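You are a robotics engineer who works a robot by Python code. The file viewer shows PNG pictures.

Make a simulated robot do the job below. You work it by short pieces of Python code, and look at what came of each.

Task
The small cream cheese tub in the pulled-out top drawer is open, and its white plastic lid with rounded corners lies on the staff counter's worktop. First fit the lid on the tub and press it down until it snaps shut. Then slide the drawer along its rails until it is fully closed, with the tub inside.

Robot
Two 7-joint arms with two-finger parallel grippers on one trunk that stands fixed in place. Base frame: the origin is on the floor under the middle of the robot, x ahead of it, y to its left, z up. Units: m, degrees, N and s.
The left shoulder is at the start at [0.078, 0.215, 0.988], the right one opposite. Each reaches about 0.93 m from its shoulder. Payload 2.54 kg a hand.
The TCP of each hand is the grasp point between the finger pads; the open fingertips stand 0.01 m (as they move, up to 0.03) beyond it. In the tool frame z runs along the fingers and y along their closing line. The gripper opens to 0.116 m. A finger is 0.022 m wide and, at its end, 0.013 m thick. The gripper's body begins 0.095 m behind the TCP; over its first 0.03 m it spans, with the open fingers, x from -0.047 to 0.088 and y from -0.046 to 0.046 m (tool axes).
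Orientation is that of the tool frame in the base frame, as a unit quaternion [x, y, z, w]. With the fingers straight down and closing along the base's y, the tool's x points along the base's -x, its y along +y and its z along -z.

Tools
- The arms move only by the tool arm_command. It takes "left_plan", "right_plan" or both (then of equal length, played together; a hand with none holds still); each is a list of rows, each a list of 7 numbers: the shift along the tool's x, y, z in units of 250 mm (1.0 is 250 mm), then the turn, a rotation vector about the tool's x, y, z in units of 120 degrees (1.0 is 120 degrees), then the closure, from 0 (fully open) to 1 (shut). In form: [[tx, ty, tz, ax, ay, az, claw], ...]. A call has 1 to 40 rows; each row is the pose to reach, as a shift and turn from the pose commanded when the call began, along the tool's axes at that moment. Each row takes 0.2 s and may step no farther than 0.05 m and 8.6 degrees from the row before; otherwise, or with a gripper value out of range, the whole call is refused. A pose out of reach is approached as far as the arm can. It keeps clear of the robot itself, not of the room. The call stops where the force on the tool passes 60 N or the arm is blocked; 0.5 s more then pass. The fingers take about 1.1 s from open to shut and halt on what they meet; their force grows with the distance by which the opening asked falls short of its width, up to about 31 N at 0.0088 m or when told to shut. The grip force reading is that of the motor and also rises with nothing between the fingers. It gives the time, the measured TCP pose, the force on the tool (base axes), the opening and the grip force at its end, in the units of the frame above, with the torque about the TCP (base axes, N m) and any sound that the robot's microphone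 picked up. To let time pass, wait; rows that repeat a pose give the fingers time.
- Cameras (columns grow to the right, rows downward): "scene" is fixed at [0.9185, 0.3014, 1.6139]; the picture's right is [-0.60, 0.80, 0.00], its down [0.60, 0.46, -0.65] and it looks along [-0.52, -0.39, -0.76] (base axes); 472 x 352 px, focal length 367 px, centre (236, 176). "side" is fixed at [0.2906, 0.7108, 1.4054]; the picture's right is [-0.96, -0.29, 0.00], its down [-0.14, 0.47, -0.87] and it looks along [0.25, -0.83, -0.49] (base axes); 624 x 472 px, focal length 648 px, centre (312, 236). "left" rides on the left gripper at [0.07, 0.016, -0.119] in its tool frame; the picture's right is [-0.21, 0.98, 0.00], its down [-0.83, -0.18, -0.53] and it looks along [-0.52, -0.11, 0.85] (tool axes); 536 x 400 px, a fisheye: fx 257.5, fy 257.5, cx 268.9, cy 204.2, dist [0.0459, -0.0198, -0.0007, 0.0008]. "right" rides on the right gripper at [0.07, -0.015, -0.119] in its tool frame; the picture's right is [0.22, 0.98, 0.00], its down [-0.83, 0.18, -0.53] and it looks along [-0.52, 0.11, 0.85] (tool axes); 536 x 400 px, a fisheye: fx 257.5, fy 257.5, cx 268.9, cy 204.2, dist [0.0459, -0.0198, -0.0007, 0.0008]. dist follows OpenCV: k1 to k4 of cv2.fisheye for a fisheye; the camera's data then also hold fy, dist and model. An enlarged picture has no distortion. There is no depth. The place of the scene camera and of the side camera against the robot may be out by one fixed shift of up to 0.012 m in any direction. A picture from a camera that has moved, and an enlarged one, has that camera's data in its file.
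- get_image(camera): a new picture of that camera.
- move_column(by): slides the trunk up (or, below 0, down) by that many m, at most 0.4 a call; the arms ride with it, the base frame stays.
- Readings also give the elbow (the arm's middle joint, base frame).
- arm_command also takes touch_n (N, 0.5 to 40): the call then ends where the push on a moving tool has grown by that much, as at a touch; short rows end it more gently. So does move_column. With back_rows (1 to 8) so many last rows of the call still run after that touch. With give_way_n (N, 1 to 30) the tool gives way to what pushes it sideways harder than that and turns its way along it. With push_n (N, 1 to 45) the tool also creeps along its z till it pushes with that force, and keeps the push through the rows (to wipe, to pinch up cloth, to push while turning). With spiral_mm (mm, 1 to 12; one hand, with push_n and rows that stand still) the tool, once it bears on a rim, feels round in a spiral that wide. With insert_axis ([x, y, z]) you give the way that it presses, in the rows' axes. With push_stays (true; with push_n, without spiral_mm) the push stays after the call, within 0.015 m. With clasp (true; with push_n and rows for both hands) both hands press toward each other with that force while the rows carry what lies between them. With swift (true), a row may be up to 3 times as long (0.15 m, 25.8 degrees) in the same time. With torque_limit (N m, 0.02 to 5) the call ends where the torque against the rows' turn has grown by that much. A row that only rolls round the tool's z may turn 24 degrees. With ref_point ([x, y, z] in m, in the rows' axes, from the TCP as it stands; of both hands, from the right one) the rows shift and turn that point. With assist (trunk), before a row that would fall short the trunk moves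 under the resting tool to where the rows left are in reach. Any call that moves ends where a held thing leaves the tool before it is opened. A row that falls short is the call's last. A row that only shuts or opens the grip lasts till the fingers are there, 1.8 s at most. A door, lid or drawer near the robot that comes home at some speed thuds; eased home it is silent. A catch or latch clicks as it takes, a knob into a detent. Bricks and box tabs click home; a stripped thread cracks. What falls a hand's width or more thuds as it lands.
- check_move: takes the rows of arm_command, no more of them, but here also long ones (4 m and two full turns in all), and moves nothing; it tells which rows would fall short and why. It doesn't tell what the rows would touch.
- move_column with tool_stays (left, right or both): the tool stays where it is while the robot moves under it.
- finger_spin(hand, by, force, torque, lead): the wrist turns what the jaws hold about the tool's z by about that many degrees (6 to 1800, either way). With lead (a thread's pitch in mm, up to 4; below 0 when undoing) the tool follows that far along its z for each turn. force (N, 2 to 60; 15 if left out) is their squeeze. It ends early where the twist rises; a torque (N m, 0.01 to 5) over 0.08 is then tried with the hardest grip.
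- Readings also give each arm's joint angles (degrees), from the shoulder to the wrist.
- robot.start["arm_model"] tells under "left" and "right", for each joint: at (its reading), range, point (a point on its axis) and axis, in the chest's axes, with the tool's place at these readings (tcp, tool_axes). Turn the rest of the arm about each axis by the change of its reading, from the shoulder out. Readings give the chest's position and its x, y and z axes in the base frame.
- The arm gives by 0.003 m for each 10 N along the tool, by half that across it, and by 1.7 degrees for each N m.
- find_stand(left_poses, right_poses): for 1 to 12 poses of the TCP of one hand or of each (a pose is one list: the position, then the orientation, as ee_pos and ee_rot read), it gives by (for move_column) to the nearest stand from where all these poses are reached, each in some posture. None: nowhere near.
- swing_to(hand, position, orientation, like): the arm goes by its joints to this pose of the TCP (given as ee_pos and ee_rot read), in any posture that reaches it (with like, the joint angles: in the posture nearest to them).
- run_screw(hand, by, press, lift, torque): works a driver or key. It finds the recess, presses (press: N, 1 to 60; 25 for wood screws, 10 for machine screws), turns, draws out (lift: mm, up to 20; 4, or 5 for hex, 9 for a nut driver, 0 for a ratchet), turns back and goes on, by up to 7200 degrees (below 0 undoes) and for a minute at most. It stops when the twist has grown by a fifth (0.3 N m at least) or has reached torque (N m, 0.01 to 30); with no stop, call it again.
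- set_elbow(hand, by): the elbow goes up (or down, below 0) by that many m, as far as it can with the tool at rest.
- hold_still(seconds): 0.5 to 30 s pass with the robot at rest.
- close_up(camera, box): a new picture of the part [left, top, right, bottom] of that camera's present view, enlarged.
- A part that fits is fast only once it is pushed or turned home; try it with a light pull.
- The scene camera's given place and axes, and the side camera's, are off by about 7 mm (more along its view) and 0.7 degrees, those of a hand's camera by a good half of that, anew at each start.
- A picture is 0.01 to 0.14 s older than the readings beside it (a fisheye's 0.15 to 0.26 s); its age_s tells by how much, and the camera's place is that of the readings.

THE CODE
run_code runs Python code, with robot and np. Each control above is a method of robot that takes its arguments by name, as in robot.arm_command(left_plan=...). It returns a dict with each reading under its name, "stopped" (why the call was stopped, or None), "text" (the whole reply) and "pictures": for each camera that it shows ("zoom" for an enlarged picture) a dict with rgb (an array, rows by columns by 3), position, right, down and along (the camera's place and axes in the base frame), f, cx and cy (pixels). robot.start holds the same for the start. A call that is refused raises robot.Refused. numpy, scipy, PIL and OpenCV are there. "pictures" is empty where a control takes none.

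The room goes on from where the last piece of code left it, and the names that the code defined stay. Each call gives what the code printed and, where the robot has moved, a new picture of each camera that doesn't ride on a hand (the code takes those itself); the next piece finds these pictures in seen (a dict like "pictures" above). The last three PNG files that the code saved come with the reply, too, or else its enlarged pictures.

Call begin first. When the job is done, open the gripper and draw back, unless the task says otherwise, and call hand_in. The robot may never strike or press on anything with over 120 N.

Request:
begin()

```text
The code runs in /workdir/runs/start0.
clock: 0.0
left_ee_pos: [0.4465, 0.1786, 1.1502]
left_ee_rot: [-0.001, 1.0, 0.001, 0.0]
left_force: [-0.4, 0.4, -0.7]
left_torque: [-0.04, -0.01, -0.02]
left_gripper_width: 0.1159
left_finger_force: 0.0
left_joint angles: [145.6, 36.1, -103.0, 82.9, -46.9, 115.2, -128.5]
left_elbow: [0.2489, 0.4016, 1.2251]
right_ee_pos: [0.3586, -0.1919, 1.112]
right_ee_rot: [0.001, 1.0, 0.0, 0.001]
right_force: [-0.8, 0.0, -0.3]
right_torque: [0.0, 0.05, -0.05]
right_gripper_width: 0.1161
right_finger_force: 0.1
right_joint angles: [143.9, 48.3, -92.5, 104.2, 137.0, -115.2, 66.3]
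right_elbow: [0.2243, -0.4633, 1.1881]
trunk travel left (down, up): [-0.225, 0.064]
chest position: [0.0488, 0.0002, 0.9885]
chest axes: [[1.0, 0.0, 0.0], [0.0, 1.0, 0.0], [0.0, 0.0, 1.0]]
at 0 s; pictures: scene, side
```

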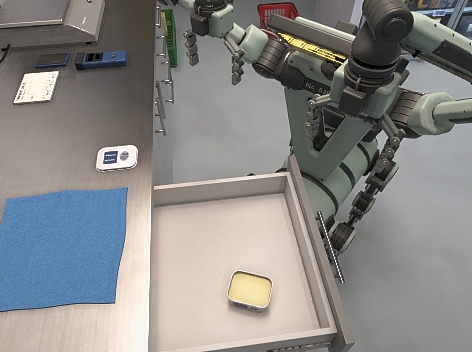

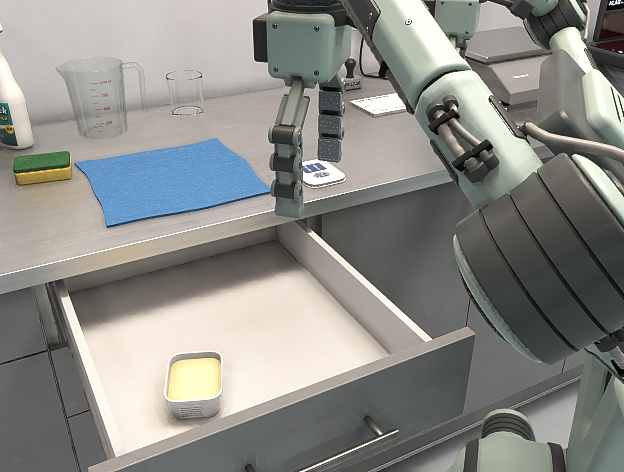

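```python
from PIL import Image
import cv2, json
print(robot.start.keys())
print(robot.start['arm_model'])
for k,v in robot.start['pictures'].items():
    print(k,{a:b for a,b in v.items() if a!='rgb'})
def save(p,name,scale=1):
    im=Image.fromarray(np.asarray(p['rgb'] if isinstance(p,dict) else p).astype(np.uint8))
    if scale!=1: im=im.resize((int(im.width*scale),int(im.height*scale)),Image.LANCZOS)
    im.save(name)
rl=robot.get_image(camera='left'); rr=robot.get_image(camera='right')
print(rl['text']); print(rl['pictures'].keys())
L0=rl['pictures']['left']; R0=rr['pictures']['right']
print({a:b for a,b in L0.items() if a!='rgb'})
save(L0,'l.png',2); save(R0,'r.png',2)
```

```text
dict_keys(['stopped', 'text', 'clock', 'left_ee_pos', 'left_ee_rot', 'left_force', 'left_torque', 'left_gripper_width', 'left_finger_force', 'left_joint angles', 'left_elbow', 'right_ee_pos', 'right_ee_rot', 'right_force', 'right_torque', 'right_gripper_width', 'right_finger_force', 'right_joint angles', 'right_elbow', 'trunk travel left (down, up)', 'chest position', 'chest axes', 'pictures', 'arm_model'])
{'left': {'at': [145.57, 36.06, -103.04, 82.89, -46.86, 115.16, -128.47], 'range': [[-66.0, 170.0], [-23.0, 147.0], [-147.0, 147.0], [2.0, 144.0], [-164.0, 164.0], [-115.0, 115.0], [-172.0, 172.0]], 'point': [[0.03, 0.1506, 0.0], [0.03, 0.215, 0.0], [0.078, 0.2768, 0.07], [0.2002, 0.4052, 0.2403], [0.2693, 0.3418, 0.2989], [0.3994, 0.1779, 0.3973], [0.3994, 0.1779, 0.3423]], 'axis': [[0.0, -1.0, 0.0], [-0.8248, 0.0, 0.5655], [-0.4571, -0.5886, -0.6668], [0.7284, 0.1824, -0.6604], [-0.563, 0.7087, -0.4253], [0.783, 0.622, 0.0], [-0.0001, 0.0001, 1.0]], 'slides': [False, False, False, False, False, False, False], 'tcp': [0.3995, 0.1779, 0.1623], 'tool_axes': [[-1.0, 0.0, -0.0001], [0.0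, 1.0, -0.0001], [0.0001, -0.0001, -1.0]]}, 'right': {'at': [143.86, 48.3, -92.5, 104.25, 137.04, -115.17, 66.31], 'range': [[-66.0, 170.0], [-23.0, 147.0], [-147.0, 147.0], [2.0, 144.0], [-164.0, 164.0], [-115.0, 115.0], [-172.0, 172.0]], 'point': [[0.03, -0.1506, 0.0], [0.03, -0.215, 0.0], [0.0712, -0.2934, 0.0564], [0.1768, -0.463, 0.1996], [0.2264, -0.3842, 0.2592], [0.3105, -0.1927, 0.3579], [0.3106, -0.1927, 0.3029]], 'axis': [[0.0, -1.0, 0.0], [0.8076, 0.0, -0.5898], [0.3923, -0.7466, 0.5372], [-0.7876, 0.0291, 0.6156], [0.364, 0.8279, 0.4267], [0.9152, -0.4029, 0.001], [0.0016, 0.0011, -1.0]], 'slides': [False, False, False, False, False, False, False], 'tcp': [0.3109, -0.1925, 0.1229], 'tool_axes': [[-1.0, 0.0012, -0.0016], [0.0012, 1.0, 0.0011], [0.0016, 0.0011, -1.0]]}}
scene {'position': array([0.9185, 0.3014, 1.6139]), 'right': array([-0.6043,  0.7967,  0.    ]), 'down': array([ 0.6049,  0.4588, -0.6509]), 'along': array([-0.5186, -0.3933, -0.7592]), 'f': 367.2, 'cx': 236.0, 'cy': 176.0, 'age_s': 0.057}
right {'position': array([ 0.2862, -0.2078,  1.2308]), 'right': array([-2.141e-01,  9.769e-01,  2.000e-04]), 'down': array([0.8248, 0.1807, 0.5358]), 'along': array([ 0.5233,  0.1148, -0.8444]), 'f': 257.5, 'cx': 268.9, 'cy': 204.2, 'fy': 257.5, 'dist': array([ 0.0459, -0.0198, -0.0007,  0.0008]), 'model': 'fisheye', 'age_s': 0.157}
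left {'position': array([0.3778, 0.1936, 1.2697]), 'right': array([ 2.144e-01,  9.767e-01, -7.000e-04]), 'down': array([ 0.8262, -0.181 ,  0.5335]), 'along': array([ 0.5209, -0.1149, -0.8458]), 'f': 257.5, 'cx': 268.9, 'cy': 204.2, 'fy': 257.5, 'dist': array([ 0.0459, -0.0198, -0.0007,  0.0008]), 'model': 'fisheye', 'age_s': 0.23}
side {'position': array([0.2906, 0.7108, 1.4054]), 'right': array([-0.9574, -0.2888,  0.    ]), 'down': array([-0.142 ,  0.4708, -0.8707]), 'along': array([ 0.2514, -0.8336, -0.4918]), 'f': 648.4, 'cx': 312.0, 'cy': 236.0, 'age_s': 0.093}
taken
dict_keys(['left'])
{'position': array([0.3778, 0.1936, 1.2697]), 'right': array([ 2.144e-01,  9.767e-01, -7.000e-04]), 'down': array([ 0.8262, -0.181 ,  0.5335]), 'along': array([ 0.5209, -0.1149, -0.8458]), 'f': 257.5, 'cx': 268.9, 'cy': 204.2, 'fy': 257.5, 'dist': array([ 0.0459, -0.0198, -0.0007,  0.0008]), 'model': 'fisheye', 'age_s': 0.23}
at 0 s; pictures: l.png, r.png
```

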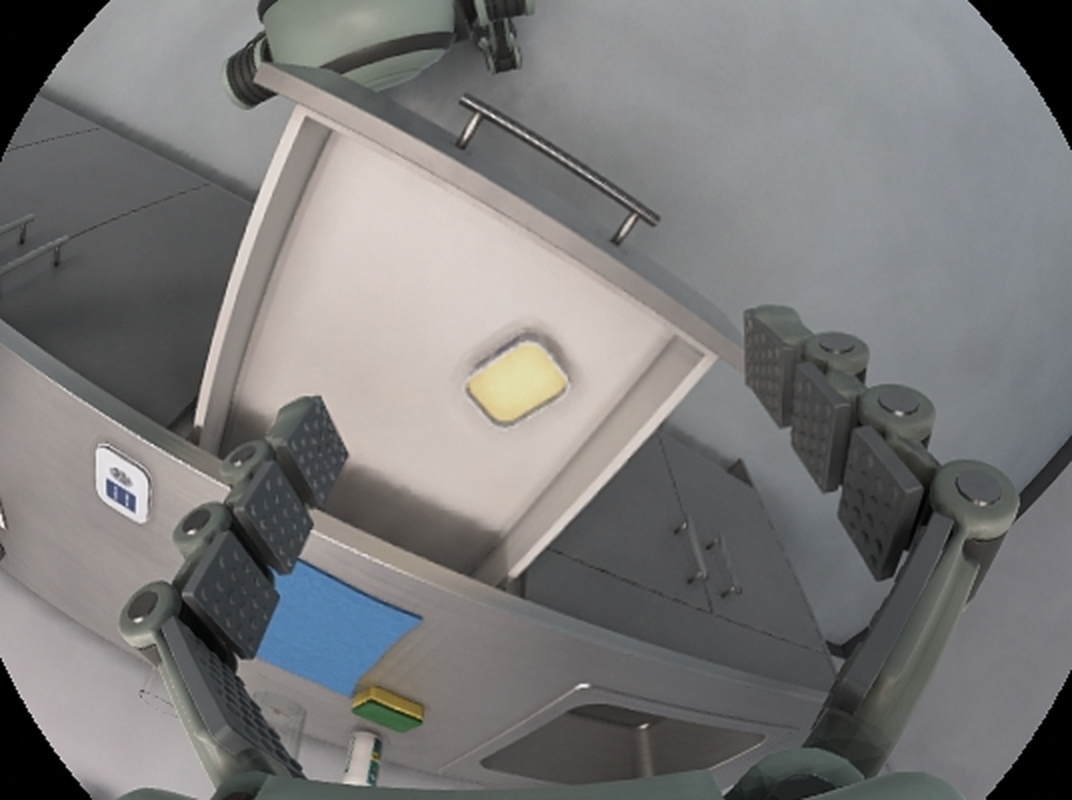

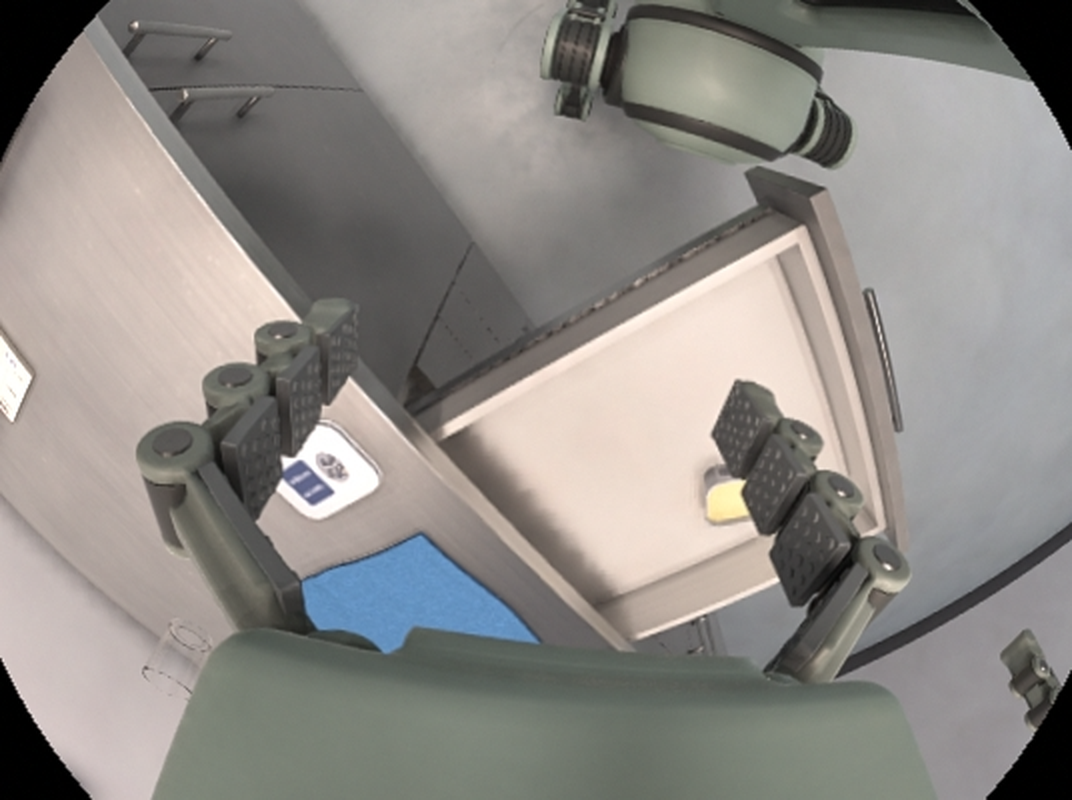

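```python
from scipy.spatial.transform import Rotation as Rot
def ray(p,u,v):
    if p.get('model')=='fisheye':
        K=np.array([[p['f'],0,p['cx']],[0,p['fy'],p['cy']],[0,0,1.]])
        x,y=cv2.fisheye.undistortPoints(np.array([[[u,v]]],float),K,np.array(p['dist'],float))[0,0]
    else:
        x=(u-p['cx'])/p['f']; y=(v-p['cy'])/p['f']
    d=x*np.array(p['right'])+y*np.array(p['down'])+np.array(p['along'])
    return np.array(p['position'],float),d/np.linalg.norm(d)
def proj(p,P):
    P=np.atleast_2d(P)-np.array(p['position'])
    c=np.c_[P@p['right'],P@p['down'],P@p['along']]
    if p.get('model')=='fisheye':
        r=np.hypot(c[:,0],c[:,1]); th=np.arctan2(r,c[:,2]); k=p['dist']
        td=th*(1+k[0]*th**2+k[1]*th**4+k[2]*th**6+k[3]*th**8)
        return np.c_[p['cx']+p['f']*td*c[:,0]/r,p['cy']+p['fy']*td*c[:,1]/r]
    return np.c_[p['cx']+p['f']*c[:,0]/c[:,2],p['cy']+p['f']*c[:,1]/c[:,2]]
def onz(p,u,v,z):
    o,d=ray(p,u,v); return o+d*(z-o[2])/d[2]
def tri(*obs):
    A=np.zeros((3,3));b=np.zeros(3);rs=[]
    for p,u,v in obs:
        o,d=ray(p,u,v);M=np.eye(3)-np.outer(d,d);A+=M;b+=M@o;rs.append((o,M))
    X=np.linalg.solve(A,b)
    return X,[round(float(np.linalg.norm(M@(X-o))),4) for o,M in rs]
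np.set_printoptions(precision=4,suppress=True)
S0=robot.start['pictures']['scene'];D0=robot.start['pictures']['side']
def zoom(cam,box):
    r=robot.close_up(camera=cam,box=[int(b) for b in box]); return r['pictures']['zoom']
Z1=zoom('scene',[80,125,160,185]);Z2=zoom('scene',[210,260,290,320]);Z3=zoom('side',[140,340,250,425])
for z in (Z1,Z2,Z3): print(z['rgb'].shape,{a:b for a,b in z.items() if a!='rgb'})
save(Z1,'a.png');save(Z2,'b.png');save(Z3,'c.png')
print('lid',tri((S0,117,158),(D0,320,173),(L0,61.5,241.5),(R0,162,235)))
print('tub',tri((S0,250,289),(D0,194,377),(L0,259,191)))
```

```text
(352, 472, 3) {'position': array([0.9185, 0.3014, 1.6139]), 'right': array([-0.6043,  0.7967,  0.    ]), 'down': array([ 0.6049,  0.4588, -0.6509]), 'along': array([-0.5186, -0.3933, -0.7592]), 'f': 2154.3, 'cx': 916.5, 'cy': 299.2, 'age_s': 0.057}
(352, 472, 3) {'position': array([0.9185, 0.3014, 1.6139]), 'right': array([-0.6043,  0.7967,  0.    ]), 'down': array([ 0.6049,  0.4588, -0.6509]), 'along': array([-0.5186, -0.3933, -0.7592]), 'f': 2154.3, 'cx': 153.9, 'cy': -492.8, 'age_s': 0.057}
(472, 624, 3) {'position': array([0.2906, 0.7108, 1.4054]), 'right': array([-0.9574, -0.2888,  0.    ]), 'down': array([-0.142 ,  0.4708, -0.8707]), 'along': array([ 0.2514, -0.8336, -0.4918]), 'f': 3600.6, 'cx': 961.7, 'cy': -577.5, 'age_s': 0.093}
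lid (array([ 0.5852, -0.3307,  0.9234]), [0.0057, 0.0046, 0.0027, 0.011])
tub (array([0.6262, 0.1199, 0.8159]), [0.0041, 0.007, 0.0037])
at 0 s; pictures: a.png, b.png, c.png
```

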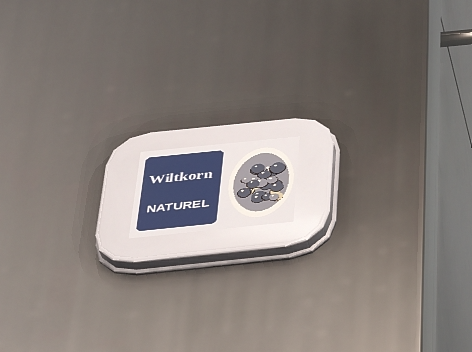

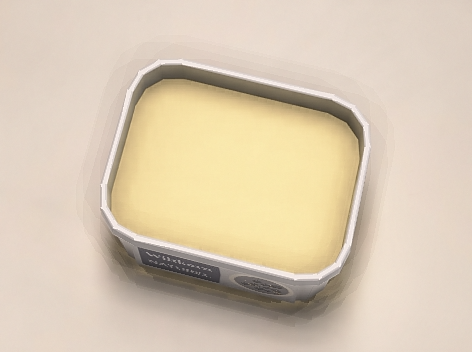

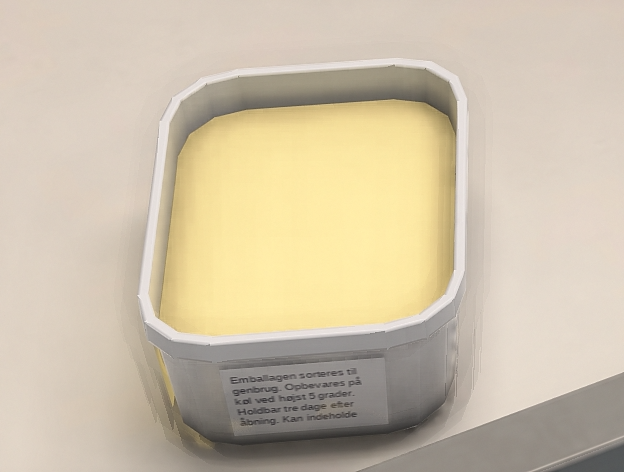

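```python
# tub rim corner points (Z2 scene / Z3 side)
for nm,p,pts in [('scene',Z2,[(162,61),(141,71),(131,91),(102,193),(104,211),(117,230),(303,281),(326,278),(341,264),(370,148),(369,127),(357,107),(335,96),(180,60)]),
                 ('side',Z3,[(236,69),(203,79),(174,97),(160,122),(139,298),(146,326),(174,341),(212,347),(391,328),(428,319),(456,303),(467,280),(467,97),(457,75),(432,62),(394,59)])]:
    P=np.array([onz(p,u,v,0.82) for u,v in pts]);print(nm);print(P)
    print(cv2.minAreaRect((P[:,:2]*1000).astype(np.float32)))
P=np.array([onz(Z1,u,v,0.92) for u,v in [(149,131),(125,139),(110,153),(97,240),(101,254),(116,261),(135,262),(290,246),(313,238),(328,222),(335,148),(329,130),(315,120),(295,119)]])
print(P,cv2.minAreaRect((P[:,:2]*1000).astype(np.float32)))
# drawer corners
print('front top right-end',tri((S0,293,156),(D0,471,328),(L0,130,33),(R0,376,85)))
print('inner corner',tri((S0,285,177),(D0,426,343),(L0,153,55),(R0,399,116)))
print('handle end',tri((S0,319,212),(D0,396,432),(L0,231,50),(R0,434,145)))
print('cloth corner',tri((S0,128,187),(D0,274,192),(R0,210,266)))
print('cloth corner2',tri((S0,116,303),(D0,106,226),(L0,210,309)))
```

```text
scene
[[0.6054 0.068  0.82  ]
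 [0.6139 0.064  0.82  ]
 [0.623  0.066  0.82  ]
 [0.6626 0.0825 0.82  ]
 [0.6677 0.0875 0.82  ]
 [0.6706 0.0959 0.82  ]
 [0.6442 0.1628 0.82  ]
 [0.6381 0.169  0.82  ]
 [0.6303 0.1705 0.82  ]
 [0.5858 0.154  0.82  ]
 [0.5789 0.1489 0.82  ]
 [0.5748 0.1406 0.82  ]
 [0.5762 0.1312 0.82  ]
 [0.6008 0.0735 0.82  ]]
((622.0280151367188, 116.95232391357422), (74.84001922607422, 95.52096557617188), 21.55767059326172)
side
[[0.6689 0.0868 0.82  ]
 [0.6751 0.0927 0.82  ]
 [0.6788 0.101  0.82  ]
 [0.6776 0.1105 0.82  ]
 [0.6531 0.1673 0.82  ]
 [0.6472 0.1751 0.82  ]
 [0.6388 0.1775 0.82  ]
 [0.6296 0.1768 0.82  ]
 [0.5932 0.1595 0.82  ]
 [0.5863 0.1543 0.82  ]
 [0.5823 0.1477 0.82  ]
 [0.5829 0.1399 0.82  ]
 [0.6091 0.08   0.82  ]
 [0.6149 0.0729 0.82  ]
 [0.623  0.0701 0.82  ]
 [0.6326 0.0718 0.82  ]]
((631.0288696289062, 123.82225036621094), (75.26622009277344, 98.17123413085938), 23.605140686035156)
[[ 0.5751 -0.397   0.92  ]
 [ 0.5851 -0.4016  0.92  ]
 [ 0.5949 -0.3999  0.92  ]
 [ 0.6327 -0.3622  0.92  ]
 [ 0.6369 -0.3543  0.92  ]
 [ 0.6356 -0.3459  0.92  ]
 [ 0.6311 -0.3389  0.92  ]
 [ 0.5844 -0.2928  0.92  ]
 [ 0.5752 -0.2883  0.92  ]
 [ 0.5647 -0.2902  0.92  ]
 [ 0.5315 -0.3215  0.92  ]
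 [ 0.5252 -0.3323  0.92  ]
 [ 0.5246 -0.3422  0.92  ]
 [ 0.5297 -0.3499  0.92  ]] ((579.5655517578125, -344.40887451171875), (80.59124755859375, 100.2951889038086), 44.968929290771484)
front top right-end (array([ 0.2737, -0.0202,  0.8601]), [0.0282, 0.0153, 0.0118, 0.0287])
inner corner (array([0.3254, 0.0141, 0.8536]), [0.0039, 0.0169, 0.0057, 0.0105])
handle end (array([0.3491, 0.1357, 0.8128]), [0.009, 0.0083, 0.0013, 0.0058])
cloth corner (array([ 0.6364, -0.2397,  0.9204]), [0.0059, 0.009, 0.0072])
cloth corner2 (array([ 0.8437, -0.0441,  0.9263]), [0.0033, 0.0072, 0.005])
at 0 s; pictures: none, as the robot has not moved
```

```python
for u,v in [(153,20),(152,185),(149,350)]: print('edge',onz(S0,u,v,0.92))
for u,v in [(0,292),(440,177)]: print('edge side',onz(D0,u,v,0.92))
for nm,(u,v) in dict(scale=(97,40),scanner=(125,58),card=(55,90)).items(): print(nm,onz(S0,u,v,0.93))
ST={'r':robot.start}
def upd(r):
    if 'left_ee_pos' in r: ST['r']=r
    return r
def pose(h):
    r=ST['r']; return np.array(r[h+'_ee_pos'],float),Rot.from_quat(r[h+'_ee_rot'])
def down(yaw_y):
    # fingers straight down, tool y pointing at yaw_y (deg) in base
    return Rot.from_euler('z',yaw_y-90,degrees=True)*Rot.from_quat([0,1,0,0])
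CL={'left':0.,'right':0.}
def rows_to(h,p,R=None,claw=None,step=0.03,astep=6,n=None,ease=True,start=None):
    p0,R0_=start if start is not None else pose(h)
    if R is None: R=R0_
    if claw is None: claw=CL[h]
    d=R0_.inv().apply(np.array(p)-p0); rv=(R0_.inv()*R).as_rotvec(degrees=True)
    if n is None: n=max(1,int(np.ceil(max(np.linalg.norm(d)/step,np.linalg.norm(rv)/astep))))
    return [list(map(float,np.r_[d*(i/n)/0.25,rv*(i/n)/120,claw])) for i in range(1,n+1)]
def brief(r,h):
    print(h,'t',r['clock'],'stop',r['stopped'],'pos',np.array(r[h+'_ee_pos']),'rot',np.array(r[h+'_ee_rot']),'F',r[h+'_force'],'T',r[h+'_torque'],'w',r[h+'_gripper_width'],'ff',r[h+'_finger_force'],'J',r[h+'_joint angles'],'elbow',r[h+'_elbow'])
    for k in r:
        if 'sound' in k or 'heard' in k: print('  SOUND',k,r[k])
def move(h,p,R=None,claw=None,step=0.03,astep=6,n=None,hold=0,**kw):
    rows=rows_to(h,p,R,claw,step,astep,n)
    rows+= [rows[-1]]*hold
    if claw is not None: CL[h]=claw
    r=upd(robot.arm_command(**{h+'_plan':rows},**kw)); brief(r,h); return r
def chk(h,wps):
    rows=[rows_to(h,p,R,n=1)[0] for p,R in wps]
    r=robot.check_move(**{h+'_plan':rows}); print(r['text'])
chk('right',[([0.58,-0.34,1.08],down(45)),([0.58,-0.34,0.935],down(45)),([0.58,-0.34,1.02],down(45)),([0.626,0.12,1.02],down(22.5)),([0.626,0.12,0.83],down(22.5))])
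chk('right',[([0.58,-0.34,1.08],down(135)),([0.58,-0.34,1.08],down(225)),([0.58,-0.34,0.935],down(225)),([0.58,-0.34,1.02],down(225)),([0.626,0.12,1.02],down(202.5)),([0.626,0.12,0.83],down(202.5))])
chk('left',[([0.40,0.36,1.15],down(90))])
```

```text
edge [-0.0001 -0.8031  0.92  ]
edge [ 0.5913 -0.2038  0.92  ]
edge [0.8608 0.0644 0.92  ]
edge side [0.8897 0.1509 0.92  ]
edge side [ 0.3792 -0.3874  0.92  ]
scale [ 0.2402 -0.8401  0.93  ]
scanner [ 0.2591 -0.6704  0.93  ]
card [ 0.51   -0.7057  0.93  ]
right hand would fall short: row 4 (row 4: joint 2 at its end (1 is at the shoulder); short by 0.011 m and 0.0 degrees; another posture of the arm reaches the last pose; with assist the robot looks for a place from which the rows are in reach)
right hand would fall short: row 5 (row 5: joint 2 at its end (1 is at the shoulder); short by 0.005 m and 0.0 degrees; another posture of the arm reaches the last pose; with assist the robot looks for a place from which the rows are in reach)
left hand would fall short: row 1 (row 1: joint 1, 6 at its end (1 is at the shoulder); short by 0.026 m and 0.0 degrees; another posture of the arm reaches the last pose; with assist the robot looks for a place from which the rows are in reach)
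at 0 s; pictures: scene, side
```

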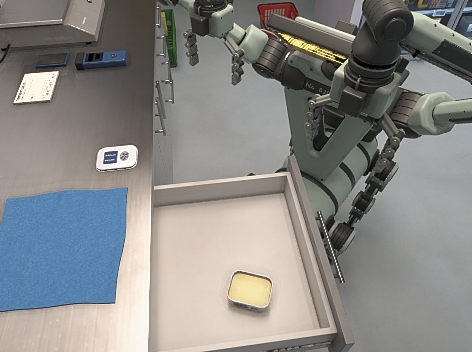

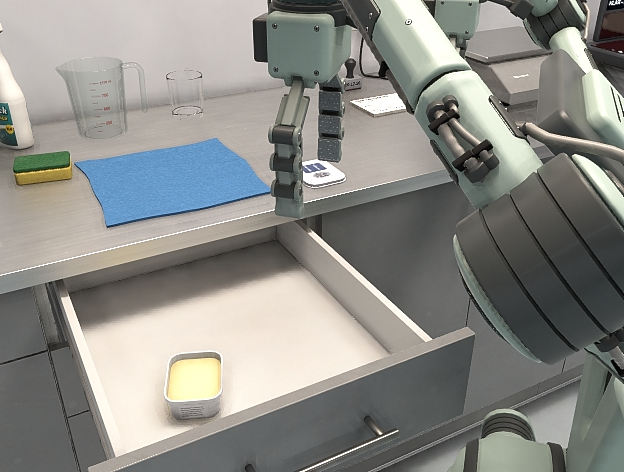

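```python
from scipy.optimize import least_squares
AM=robot.start['arm_model']
def fk(h,q,chest=None,all=False):
    m=AM[h]
    if chest is None: chest=np.array(ST['r']['chest position'])
    Rr=np.eye(3);t=np.zeros(3);pts=[]
    for i in range(7):
        a=np.array(m['axis'][i]);a=a/np.linalg.norm(a);p=np.array(m['point'][i])
        pts.append(Rr@p+t+chest)
        Ri=Rot.from_rotvec(a*np.radians(q[i]-m['at'][i])).as_matrix()
        t=Rr@(p-Ri@p)+t;Rr=Rr@Ri
    P=Rr@np.array(m['tcp'])+t+chest; RR=Rot.from_matrix(Rr@np.array(m['tool_axes']).T)
    return (P,RR,np.array(pts)) if all else (P,RR)
def ik(h,p,R,q0=None,chest=None,w=0.002):
    rg=np.array(AM[h]['range']);mid=rg.mean(1);hw=(rg[:,1]-rg[:,0])/2
    if q0 is None:q0=np.array(ST['r'][h+'_joint angles'])
    q0=np.clip(q0,rg[:,0]+.5,rg[:,1]-.5)
    def f(q):
        P,RR=fk(h,q,chest)
        return np.r_[(P-p)*10,(RR*R.inv()).as_rotvec()*2,w*((q-mid)/hw)**3]
    s=least_squares(f,q0,bounds=(rg[:,0],rg[:,1]))
    P,RR,pts=fk(h,s.x,chest,True)
    return s.x.round(1),round(float(np.linalg.norm(P-p)),4),pts[3].round(3)
c0=np.array(robot.start['chest position'])
for dz in (0.06,0,-0.06,-0.12):
    print('dz',dz)
    for p,y in [([0.58,-0.34,0.935],45),([0.626,0.12,0.98],22.5),([0.626,0.12,0.90],22.5),([0.626,0.12,0.83],22.5)]:
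        print(p,ik('right',np.array(p),down(y),chest=c0+[0,0,dz],w=0.02))
print('left');
for p,y in [([0.626,0.12,0.83],22.5),([0.626,0.12,0.83],112.5),([0.58,-0.34,0.935],45)]: print(ik('left',np.array(p),down(y),w=0.02))
chk('right',[([0.58,-0.34,1.08],down(45)),([0.58,-0.34,0.935],down(45)),([0.58,-0.34,0.98],down(45)),([0.626,0.12,0.97],down(22.5)),([0.626,0.12,0.9],down(22.5)),([0.626,0.12,0.83],down(22.5))])
```

```text
dz 0.06
[0.58, -0.34, 0.935] (array([ 111.7,   55.6, -101.6,   86.3,  101.7,  -97.1,   75.2]), 0.0, array([ 0.279, -0.493,  1.124]))
[0.626, 0.12, 0.98] (array([108.3, -10.9, -93.5,  39.6, 106.9, -99.3, 118.8]), 0.0, array([ 0.402, -0.129,  1.154]))
[0.626, 0.12, 0.9] (array([100.9,  -7.7, -94.1,  47.7, 101.7, -93.2, 122.8]), 0.0, array([ 0.417, -0.148,  1.112]))
[0.626, 0.12, 0.83] (array([ 93.4,  -6.8, -93.5,  50.2,  95.1, -89.2, 124.4]), 0.0, array([ 0.423, -0.154,  1.068]))
dz 0
[0.58, -0.34, 0.935] (array([ 119.6,   52.7, -104.6,   81.9,  106.2, -101.6,   73.5]), 0.0, array([ 0.279, -0.482,  1.096]))
[0.626, 0.12, 0.98] (array([ 112.8,  -16.1,  -91.1,   27.1,  107. , -105.9,  112.9]), 0.0001, array([ 0.384, -0.098,  1.116]))
[0.626, 0.12, 0.9] (array([106.6,  -9.8, -93.8,  42.3, 105.9, -97.6, 120.1]), 0.0, array([ 0.406, -0.135,  1.085]))
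[0.626, 0.12, 0.83] (array([ 99.9,  -7.5, -94.1,  48.3, 100.9, -92.5, 123.2]), 0.0, array([ 0.418, -0.149,  1.046]))
dz -0.06
[0.58, -0.34, 0.935] (array([ 126.4,   48.7, -107.4,   75.5,  110.2, -106.1,   71. ]), 0.0, array([ 0.28 , -0.465,  1.069]))
[0.626, 0.12, 0.98] (array([ 117.7,  -23. ,  -88.5,   10.9,  104.7, -111.3,  104.7]), 0.0055, array([ 0.357, -0.06 ,  1.075]))
[0.626, 0.12, 0.9] (array([ 111.4,  -13.9,  -92.3,   32.3,  107.7, -103.4,  115.4]), 0.0, array([ 0.391, -0.111,  1.05 ]))
[0.626, 0.12, 0.83] (array([105.7,  -9.4, -93.9,  43.4, 105.4, -96.8, 120.7]), 0.0, array([ 0.409, -0.138,  1.02 ]))
dz -0.12
[0.58, -0.34, 0.935] (array([ 132. ,   43.6, -110.1,   66.8,  113.7, -110.8,   67.3]), 0.0, array([ 0.282, -0.442,  1.042]))
[0.626, 0.12, 0.98] (array([ 123. ,  -23. ,  -87.9,    8.3,  106.2, -112.6,  103.3]), 0.0178, array([ 0.342, -0.06 ,  1.04 ]))
[0.626, 0.12, 0.9] (array([ 115.7,  -23. ,  -87.3,   11.7,  102.7, -110.8,  105.2]), 0.0019, array([ 0.362, -0.06 ,  1.006]))
[0.626, 0.12, 0.83] (array([ 110.7,  -13. ,  -92.7,   34.5,  107.7, -102.3,  116.4]), 0.0, array([ 0.394, -0.117,  0.986]))
left
(array([ 101.5,   31.3,  -94.8,   93. ,  -90. ,   89.5, -172. ]), 0.0292, array([0.382, 0.38 , 1.049]))
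(array([ 106.1,   27.9, -102.9,   78.2,  -75.1,   87.9, -109. ]), 0.0, array([0.386, 0.362, 1.072]))
(array([ 110.1,  -23. ,  -90. ,   41.6,  -72.6,   82.2, -159. ]), 0.0487, array([0.374, 0.06 , 1.096]))
every row is in reach
at 0 s; pictures: scene, side
```

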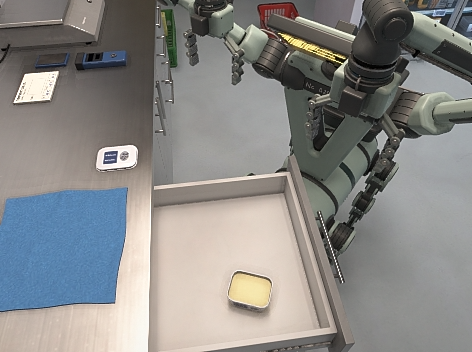

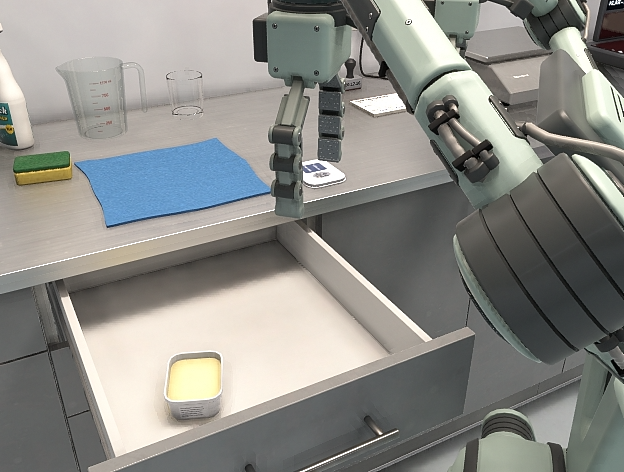

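```python
r=upd(robot.move_column(by=0.05));print(r['text'])
r=move('right',[0.55,-0.31,1.08],down(45),step=0.025,astep=5)
R1=robot.get_image(camera='right')['pictures']['right'];save(R1,'r.png',2)
print(proj(R1,[0.58,-0.34,0.92]))
```

```text
clock: 1.2
left_ee_pos: [0.4481, 0.1775, 1.2004]
left_ee_rot: [-0.001, 1.0, 0.001, 0.0]
left_force: [0.7, -0.2, 0.1]
left_torque: [-0.03, -0.02, 0.02]
left_gripper_width: 0.1159
left_finger_force: 0.0
left_joint angles: [145.4, 36.1, -102.8, 82.9, -46.9, 115.2, -128.4]
left_elbow: [0.2486, 0.4056, 1.2795]
right_ee_pos: [0.3581, -0.1919, 1.1614]
right_ee_rot: [0.001, 1.0, 0.0, 0.0]
right_force: [-1.9, -0.1, 0.4]
right_torque: [-0.01, 0.01, 0.01]
right_gripper_width: 0.1161
right_finger_force: 0.1
right_joint angles: [143.9, 48.3, -92.6, 104.3, 137.0, -115.1, 66.3]
right_elbow: [0.2241, -0.4628, 1.2368]
trunk travel left (down, up): [-0.275, 0.014]
chest position: [0.0474, -0.0007, 1.0388]
chest axes: [[1.0, 0.0, -0.0003], [0.0, 1.0, 0.0], [0.0003, 0.0, 1.0]]
right t 3.7 stop None pos [ 0.5513 -0.3104  1.0802] rot [ 0.384  0.923  0.    -0.002] F [-0.2, 0.6, -0.4] T [-0.01, 0.01, 0.02] w 0.1161 ff 0.1 J [136.2, 46.4, -115.6, 79.2, 118.5, -105.3, 74.7] elbow [0.263, -0.4545, 1.2159]
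[[260.7717 157.7864]]
at 4 s; pictures: scene, side, r.png
```

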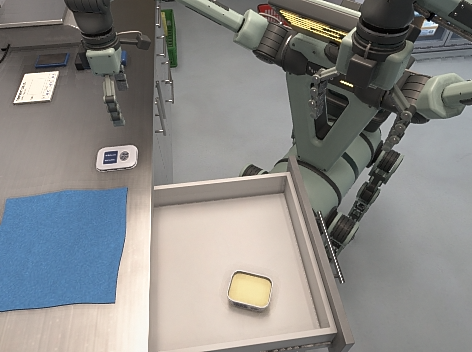

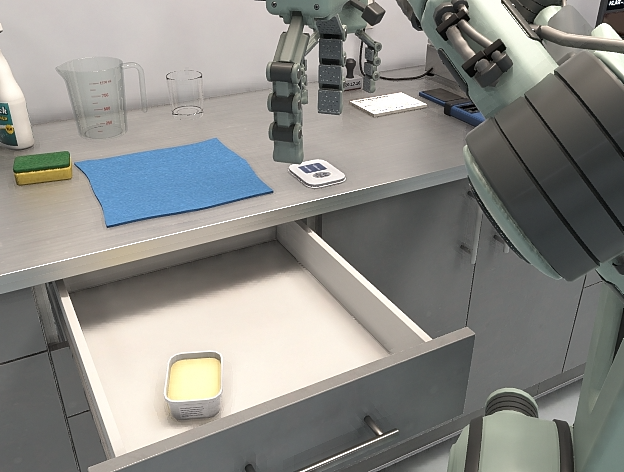

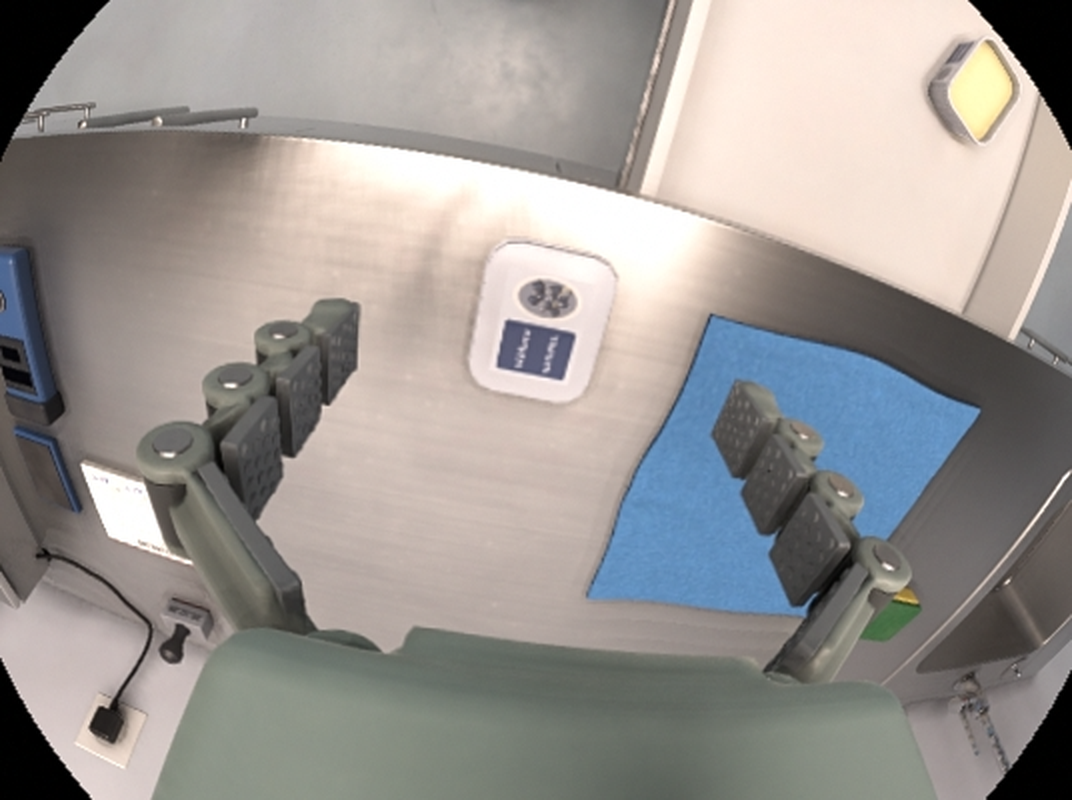

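```python
def zoom_at(cam,P,half,pic=None):
    if pic is None: pic=robot.get_image(camera=cam)['pictures'][cam]
    u,v=proj(pic,P)[0];H,W=pic['rgb'].shape[:2]
    hx=half;hy=half*H/W
    u=min(max(u,hx),W-hx);v=min(max(v,hy),H-hy)
    return zoom(cam,[u-hx,v-hy,u+hx,v+hy])
def ortho(p,c,z,yaw=90,half=0.07,res=0.0002,grid=0.01):
    # picture: right = direction yaw (tool y), up = direction yaw+90 (tool x)
    n=int(2*half/res);a=(np.arange(n)-n/2+.5)*res
    ex=np.array([np.cos(np.radians(yaw)),np.sin(np.radians(yaw)),0]);ey=np.array([-ex[1],ex[0],0])
    X,Y=np.meshgrid(a,-a);P=np.array([c[0],c[1],z])+X.reshape(-1,1)*ex+Y.reshape(-1,1)*ey
    uv=proj(p,P).reshape(n,n,2).astype(np.float32)-0.5
    im=cv2.remap(np.ascontiguousarray(p['rgb']).astype(np.uint8),uv[...,0],uv[...,1],cv2.INTER_CUBIC)
    if grid:
        ov=im.copy()
        for k in range(-int(half/grid),int(half/grid)+1):
            i=int(round(n/2+k*grid/res));col=(255,0,0) if k==0 else (0,160,0)
            cv2.line(ov,(i,0),(i,n),col,1);cv2.line(ov,(0,i),(n,i),col,1)
        im=cv2.addWeighted(ov,.4,im,.6,0)
    return im
ZA=zoom_at('right',[0.587,-0.333,0.92],70,R1);print({a:b for a,b in ZA.items() if a!='rgb'})
r=move('right',[0.586,-0.332,0.99],down(45),step=0.02)
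ZB=zoom_at('right',[0.587,-0.333,0.92],110)
save(ZA,'a.png',2);save(ZB,'b.png',2)
save(np.hstack([ortho(ZA,[0.586,-0.332],0.92,45),ortho(ZB,[0.586,-0.332],0.92,45)]),'c.png')
```

```text
{'position': array([ 0.4912, -0.272 ,  1.1996]), 'right': array([0.5403, 0.8415, 0.0007]), 'down': array([ 0.713 , -0.4584,  0.5307]), 'along': array([ 0.4469, -0.2862, -0.8476]), 'f': 923.5, 'cx': 267.4, 'cy': 441.6, 'age_s': 0.172}
right t 5.1 stop None pos [ 0.5904 -0.3321  0.9903] rot [ 0.383  0.924  0.001 -0.001] F [-0.3, -0.3, 0.9] T [-0.02, -0.01, 0.01] w 0.1161 ff 0.1 J [127.9, 48.2, -118.4, 79.2, 113.7, -95.9, 71.0] elbow [0.2789, -0.4631, 1.1807]
at 5 s; pictures: scene, side, a.png, b.png, c.png
```

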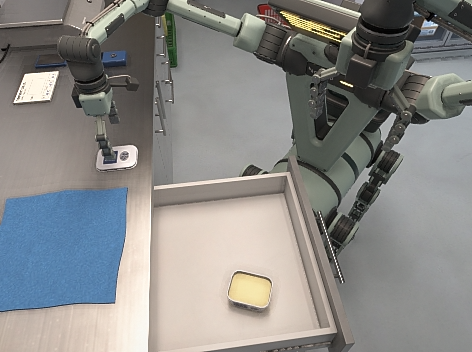

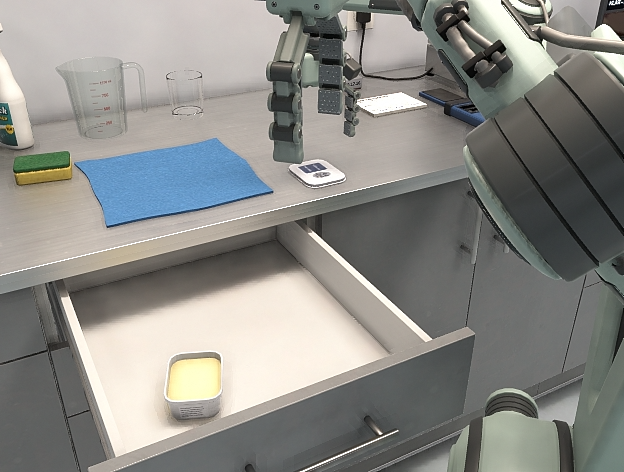

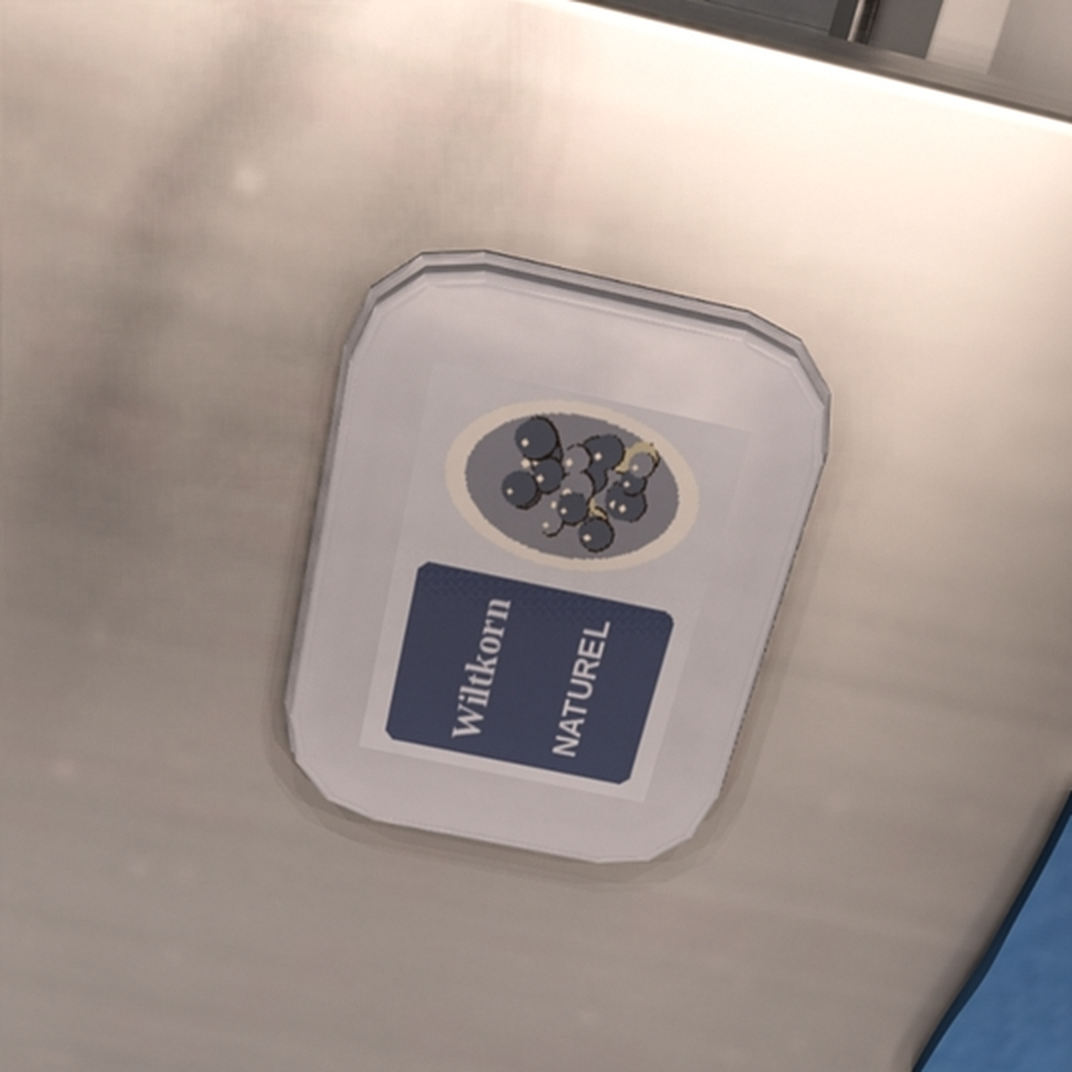

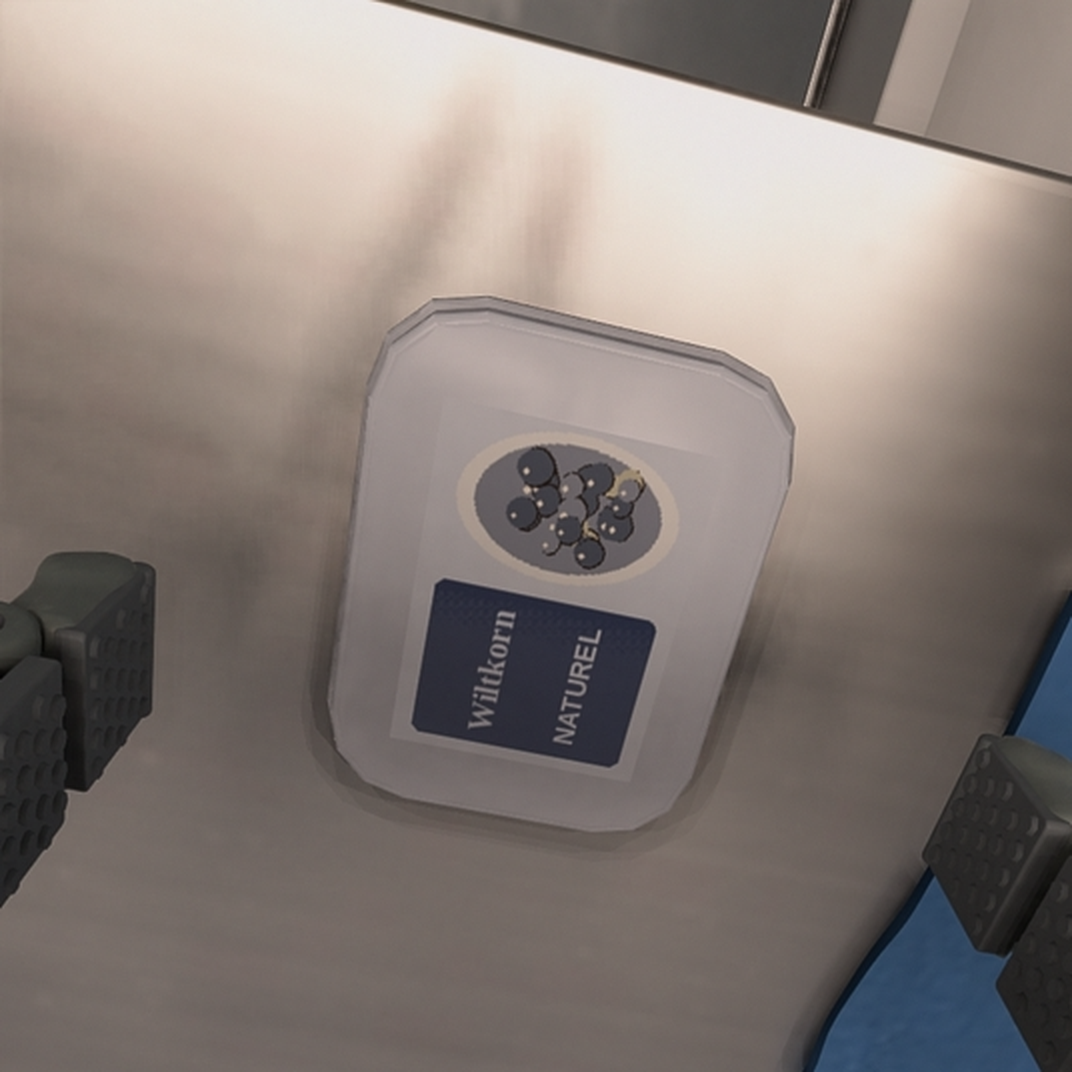

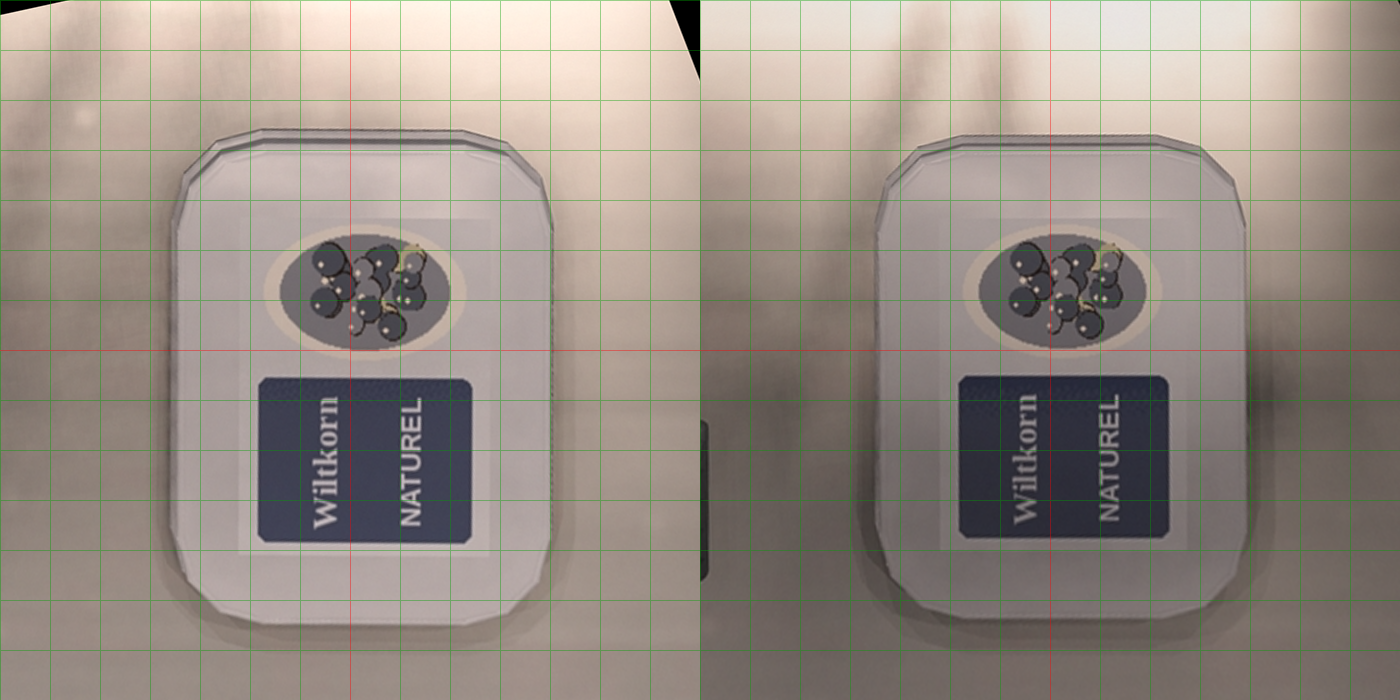

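```python
print(r['text'])
print(ZB['position'])
r=upd(robot.hold_still(seconds=1.0));print(r['text'])
ZB2=zoom_at('right',[0.587,-0.333,0.92],110);print(ZB2['position'])
save(np.hstack([ortho(ZA,[0.586,-0.332],0.911,45),ortho(ZB2,[0.586,-0.332],0.911,45)]),'c.png')
```

```text
clock: 5.1
left_ee_pos: [0.4476, 0.1774, 1.2007]
left_ee_rot: [-0.001, 1.0, 0.001, 0.0]
left_force: [0.1, 0.5, -0.6]
left_torque: [0.0, 0.0, 0.0]
left_gripper_width: 0.1159
left_finger_force: 0.0
left_joint angles: [145.5, 36.0, -102.8, 82.7, -46.9, 115.3, -128.4]
left_elbow: [0.2489, 0.403, 1.2768]
right_ee_pos: [0.5904, -0.3321, 0.9903]
right_ee_rot: [0.383, 0.924, 0.001, -0.001]
right_force: [-0.3, -0.3, 0.9]
right_torque: [-0.02, -0.01, 0.01]
right_gripper_width: 0.1161
right_finger_force: 0.1
right_joint angles: [127.9, 48.2, -118.4, 79.2, 113.7, -95.9, 71.0]
right_elbow: [0.2789, -0.4631, 1.1807]
right joints allow a turn about the tool's z of: [110.0, -240.0]
trunk travel left (down, up): [-0.275, 0.014]
chest position: [0.0472, -0.0007, 1.0372]
chest axes: [[1.0, 0.0, 0.0001], [0.0, 1.0, 0.0], [-0.0001, 0.0, 1.0]]
[ 0.5275 -0.2937  1.1087]
clock: 6.1
left_ee_pos: [0.4477, 0.1774, 1.2006]
left_ee_rot: [-0.001, 1.0, 0.001, 0.0]
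left_force: [-0.5, 0.1, -0.2]
left_mean force: [0.13, 0.13, 0.0]
left_torque: [0.01, 0.03, 0.01]
left_gripper_width: 0.1159
left_finger_force: 0.0
left_joint angles: [145.5, 36.0, -102.8, 82.7, -46.9, 115.3, -128.4]
left_elbow: [0.2489, 0.403, 1.2768]
right_ee_pos: [0.5904, -0.332, 0.9907]
right_ee_rot: [0.383, 0.924, 0.001, -0.001]
right_force: [0.6, -0.2, 0.4]
right_mean force: [-0.01, -0.05, -0.1]
right_torque: [-0.01, -0.01, -0.02]
right_gripper_width: 0.1161
right_finger_force: 0.2
right_joint angles: [128.0, 48.3, -118.4, 79.3, 113.6, -95.9, 71.1]
right_elbow: [0.2765, -0.4653, 1.1817]
trunk travel left (down, up): [-0.275, 0.014]
chest position: [0.0473, -0.0007, 1.0371]
chest axes: [[1.0, 0.0, 0.0], [0.0, 1.0, 0.0], [0.0, 0.0, 1.0]]
[ 0.5273 -0.2936  1.1089]
at 6 s; pictures: scene, side, c.png
```

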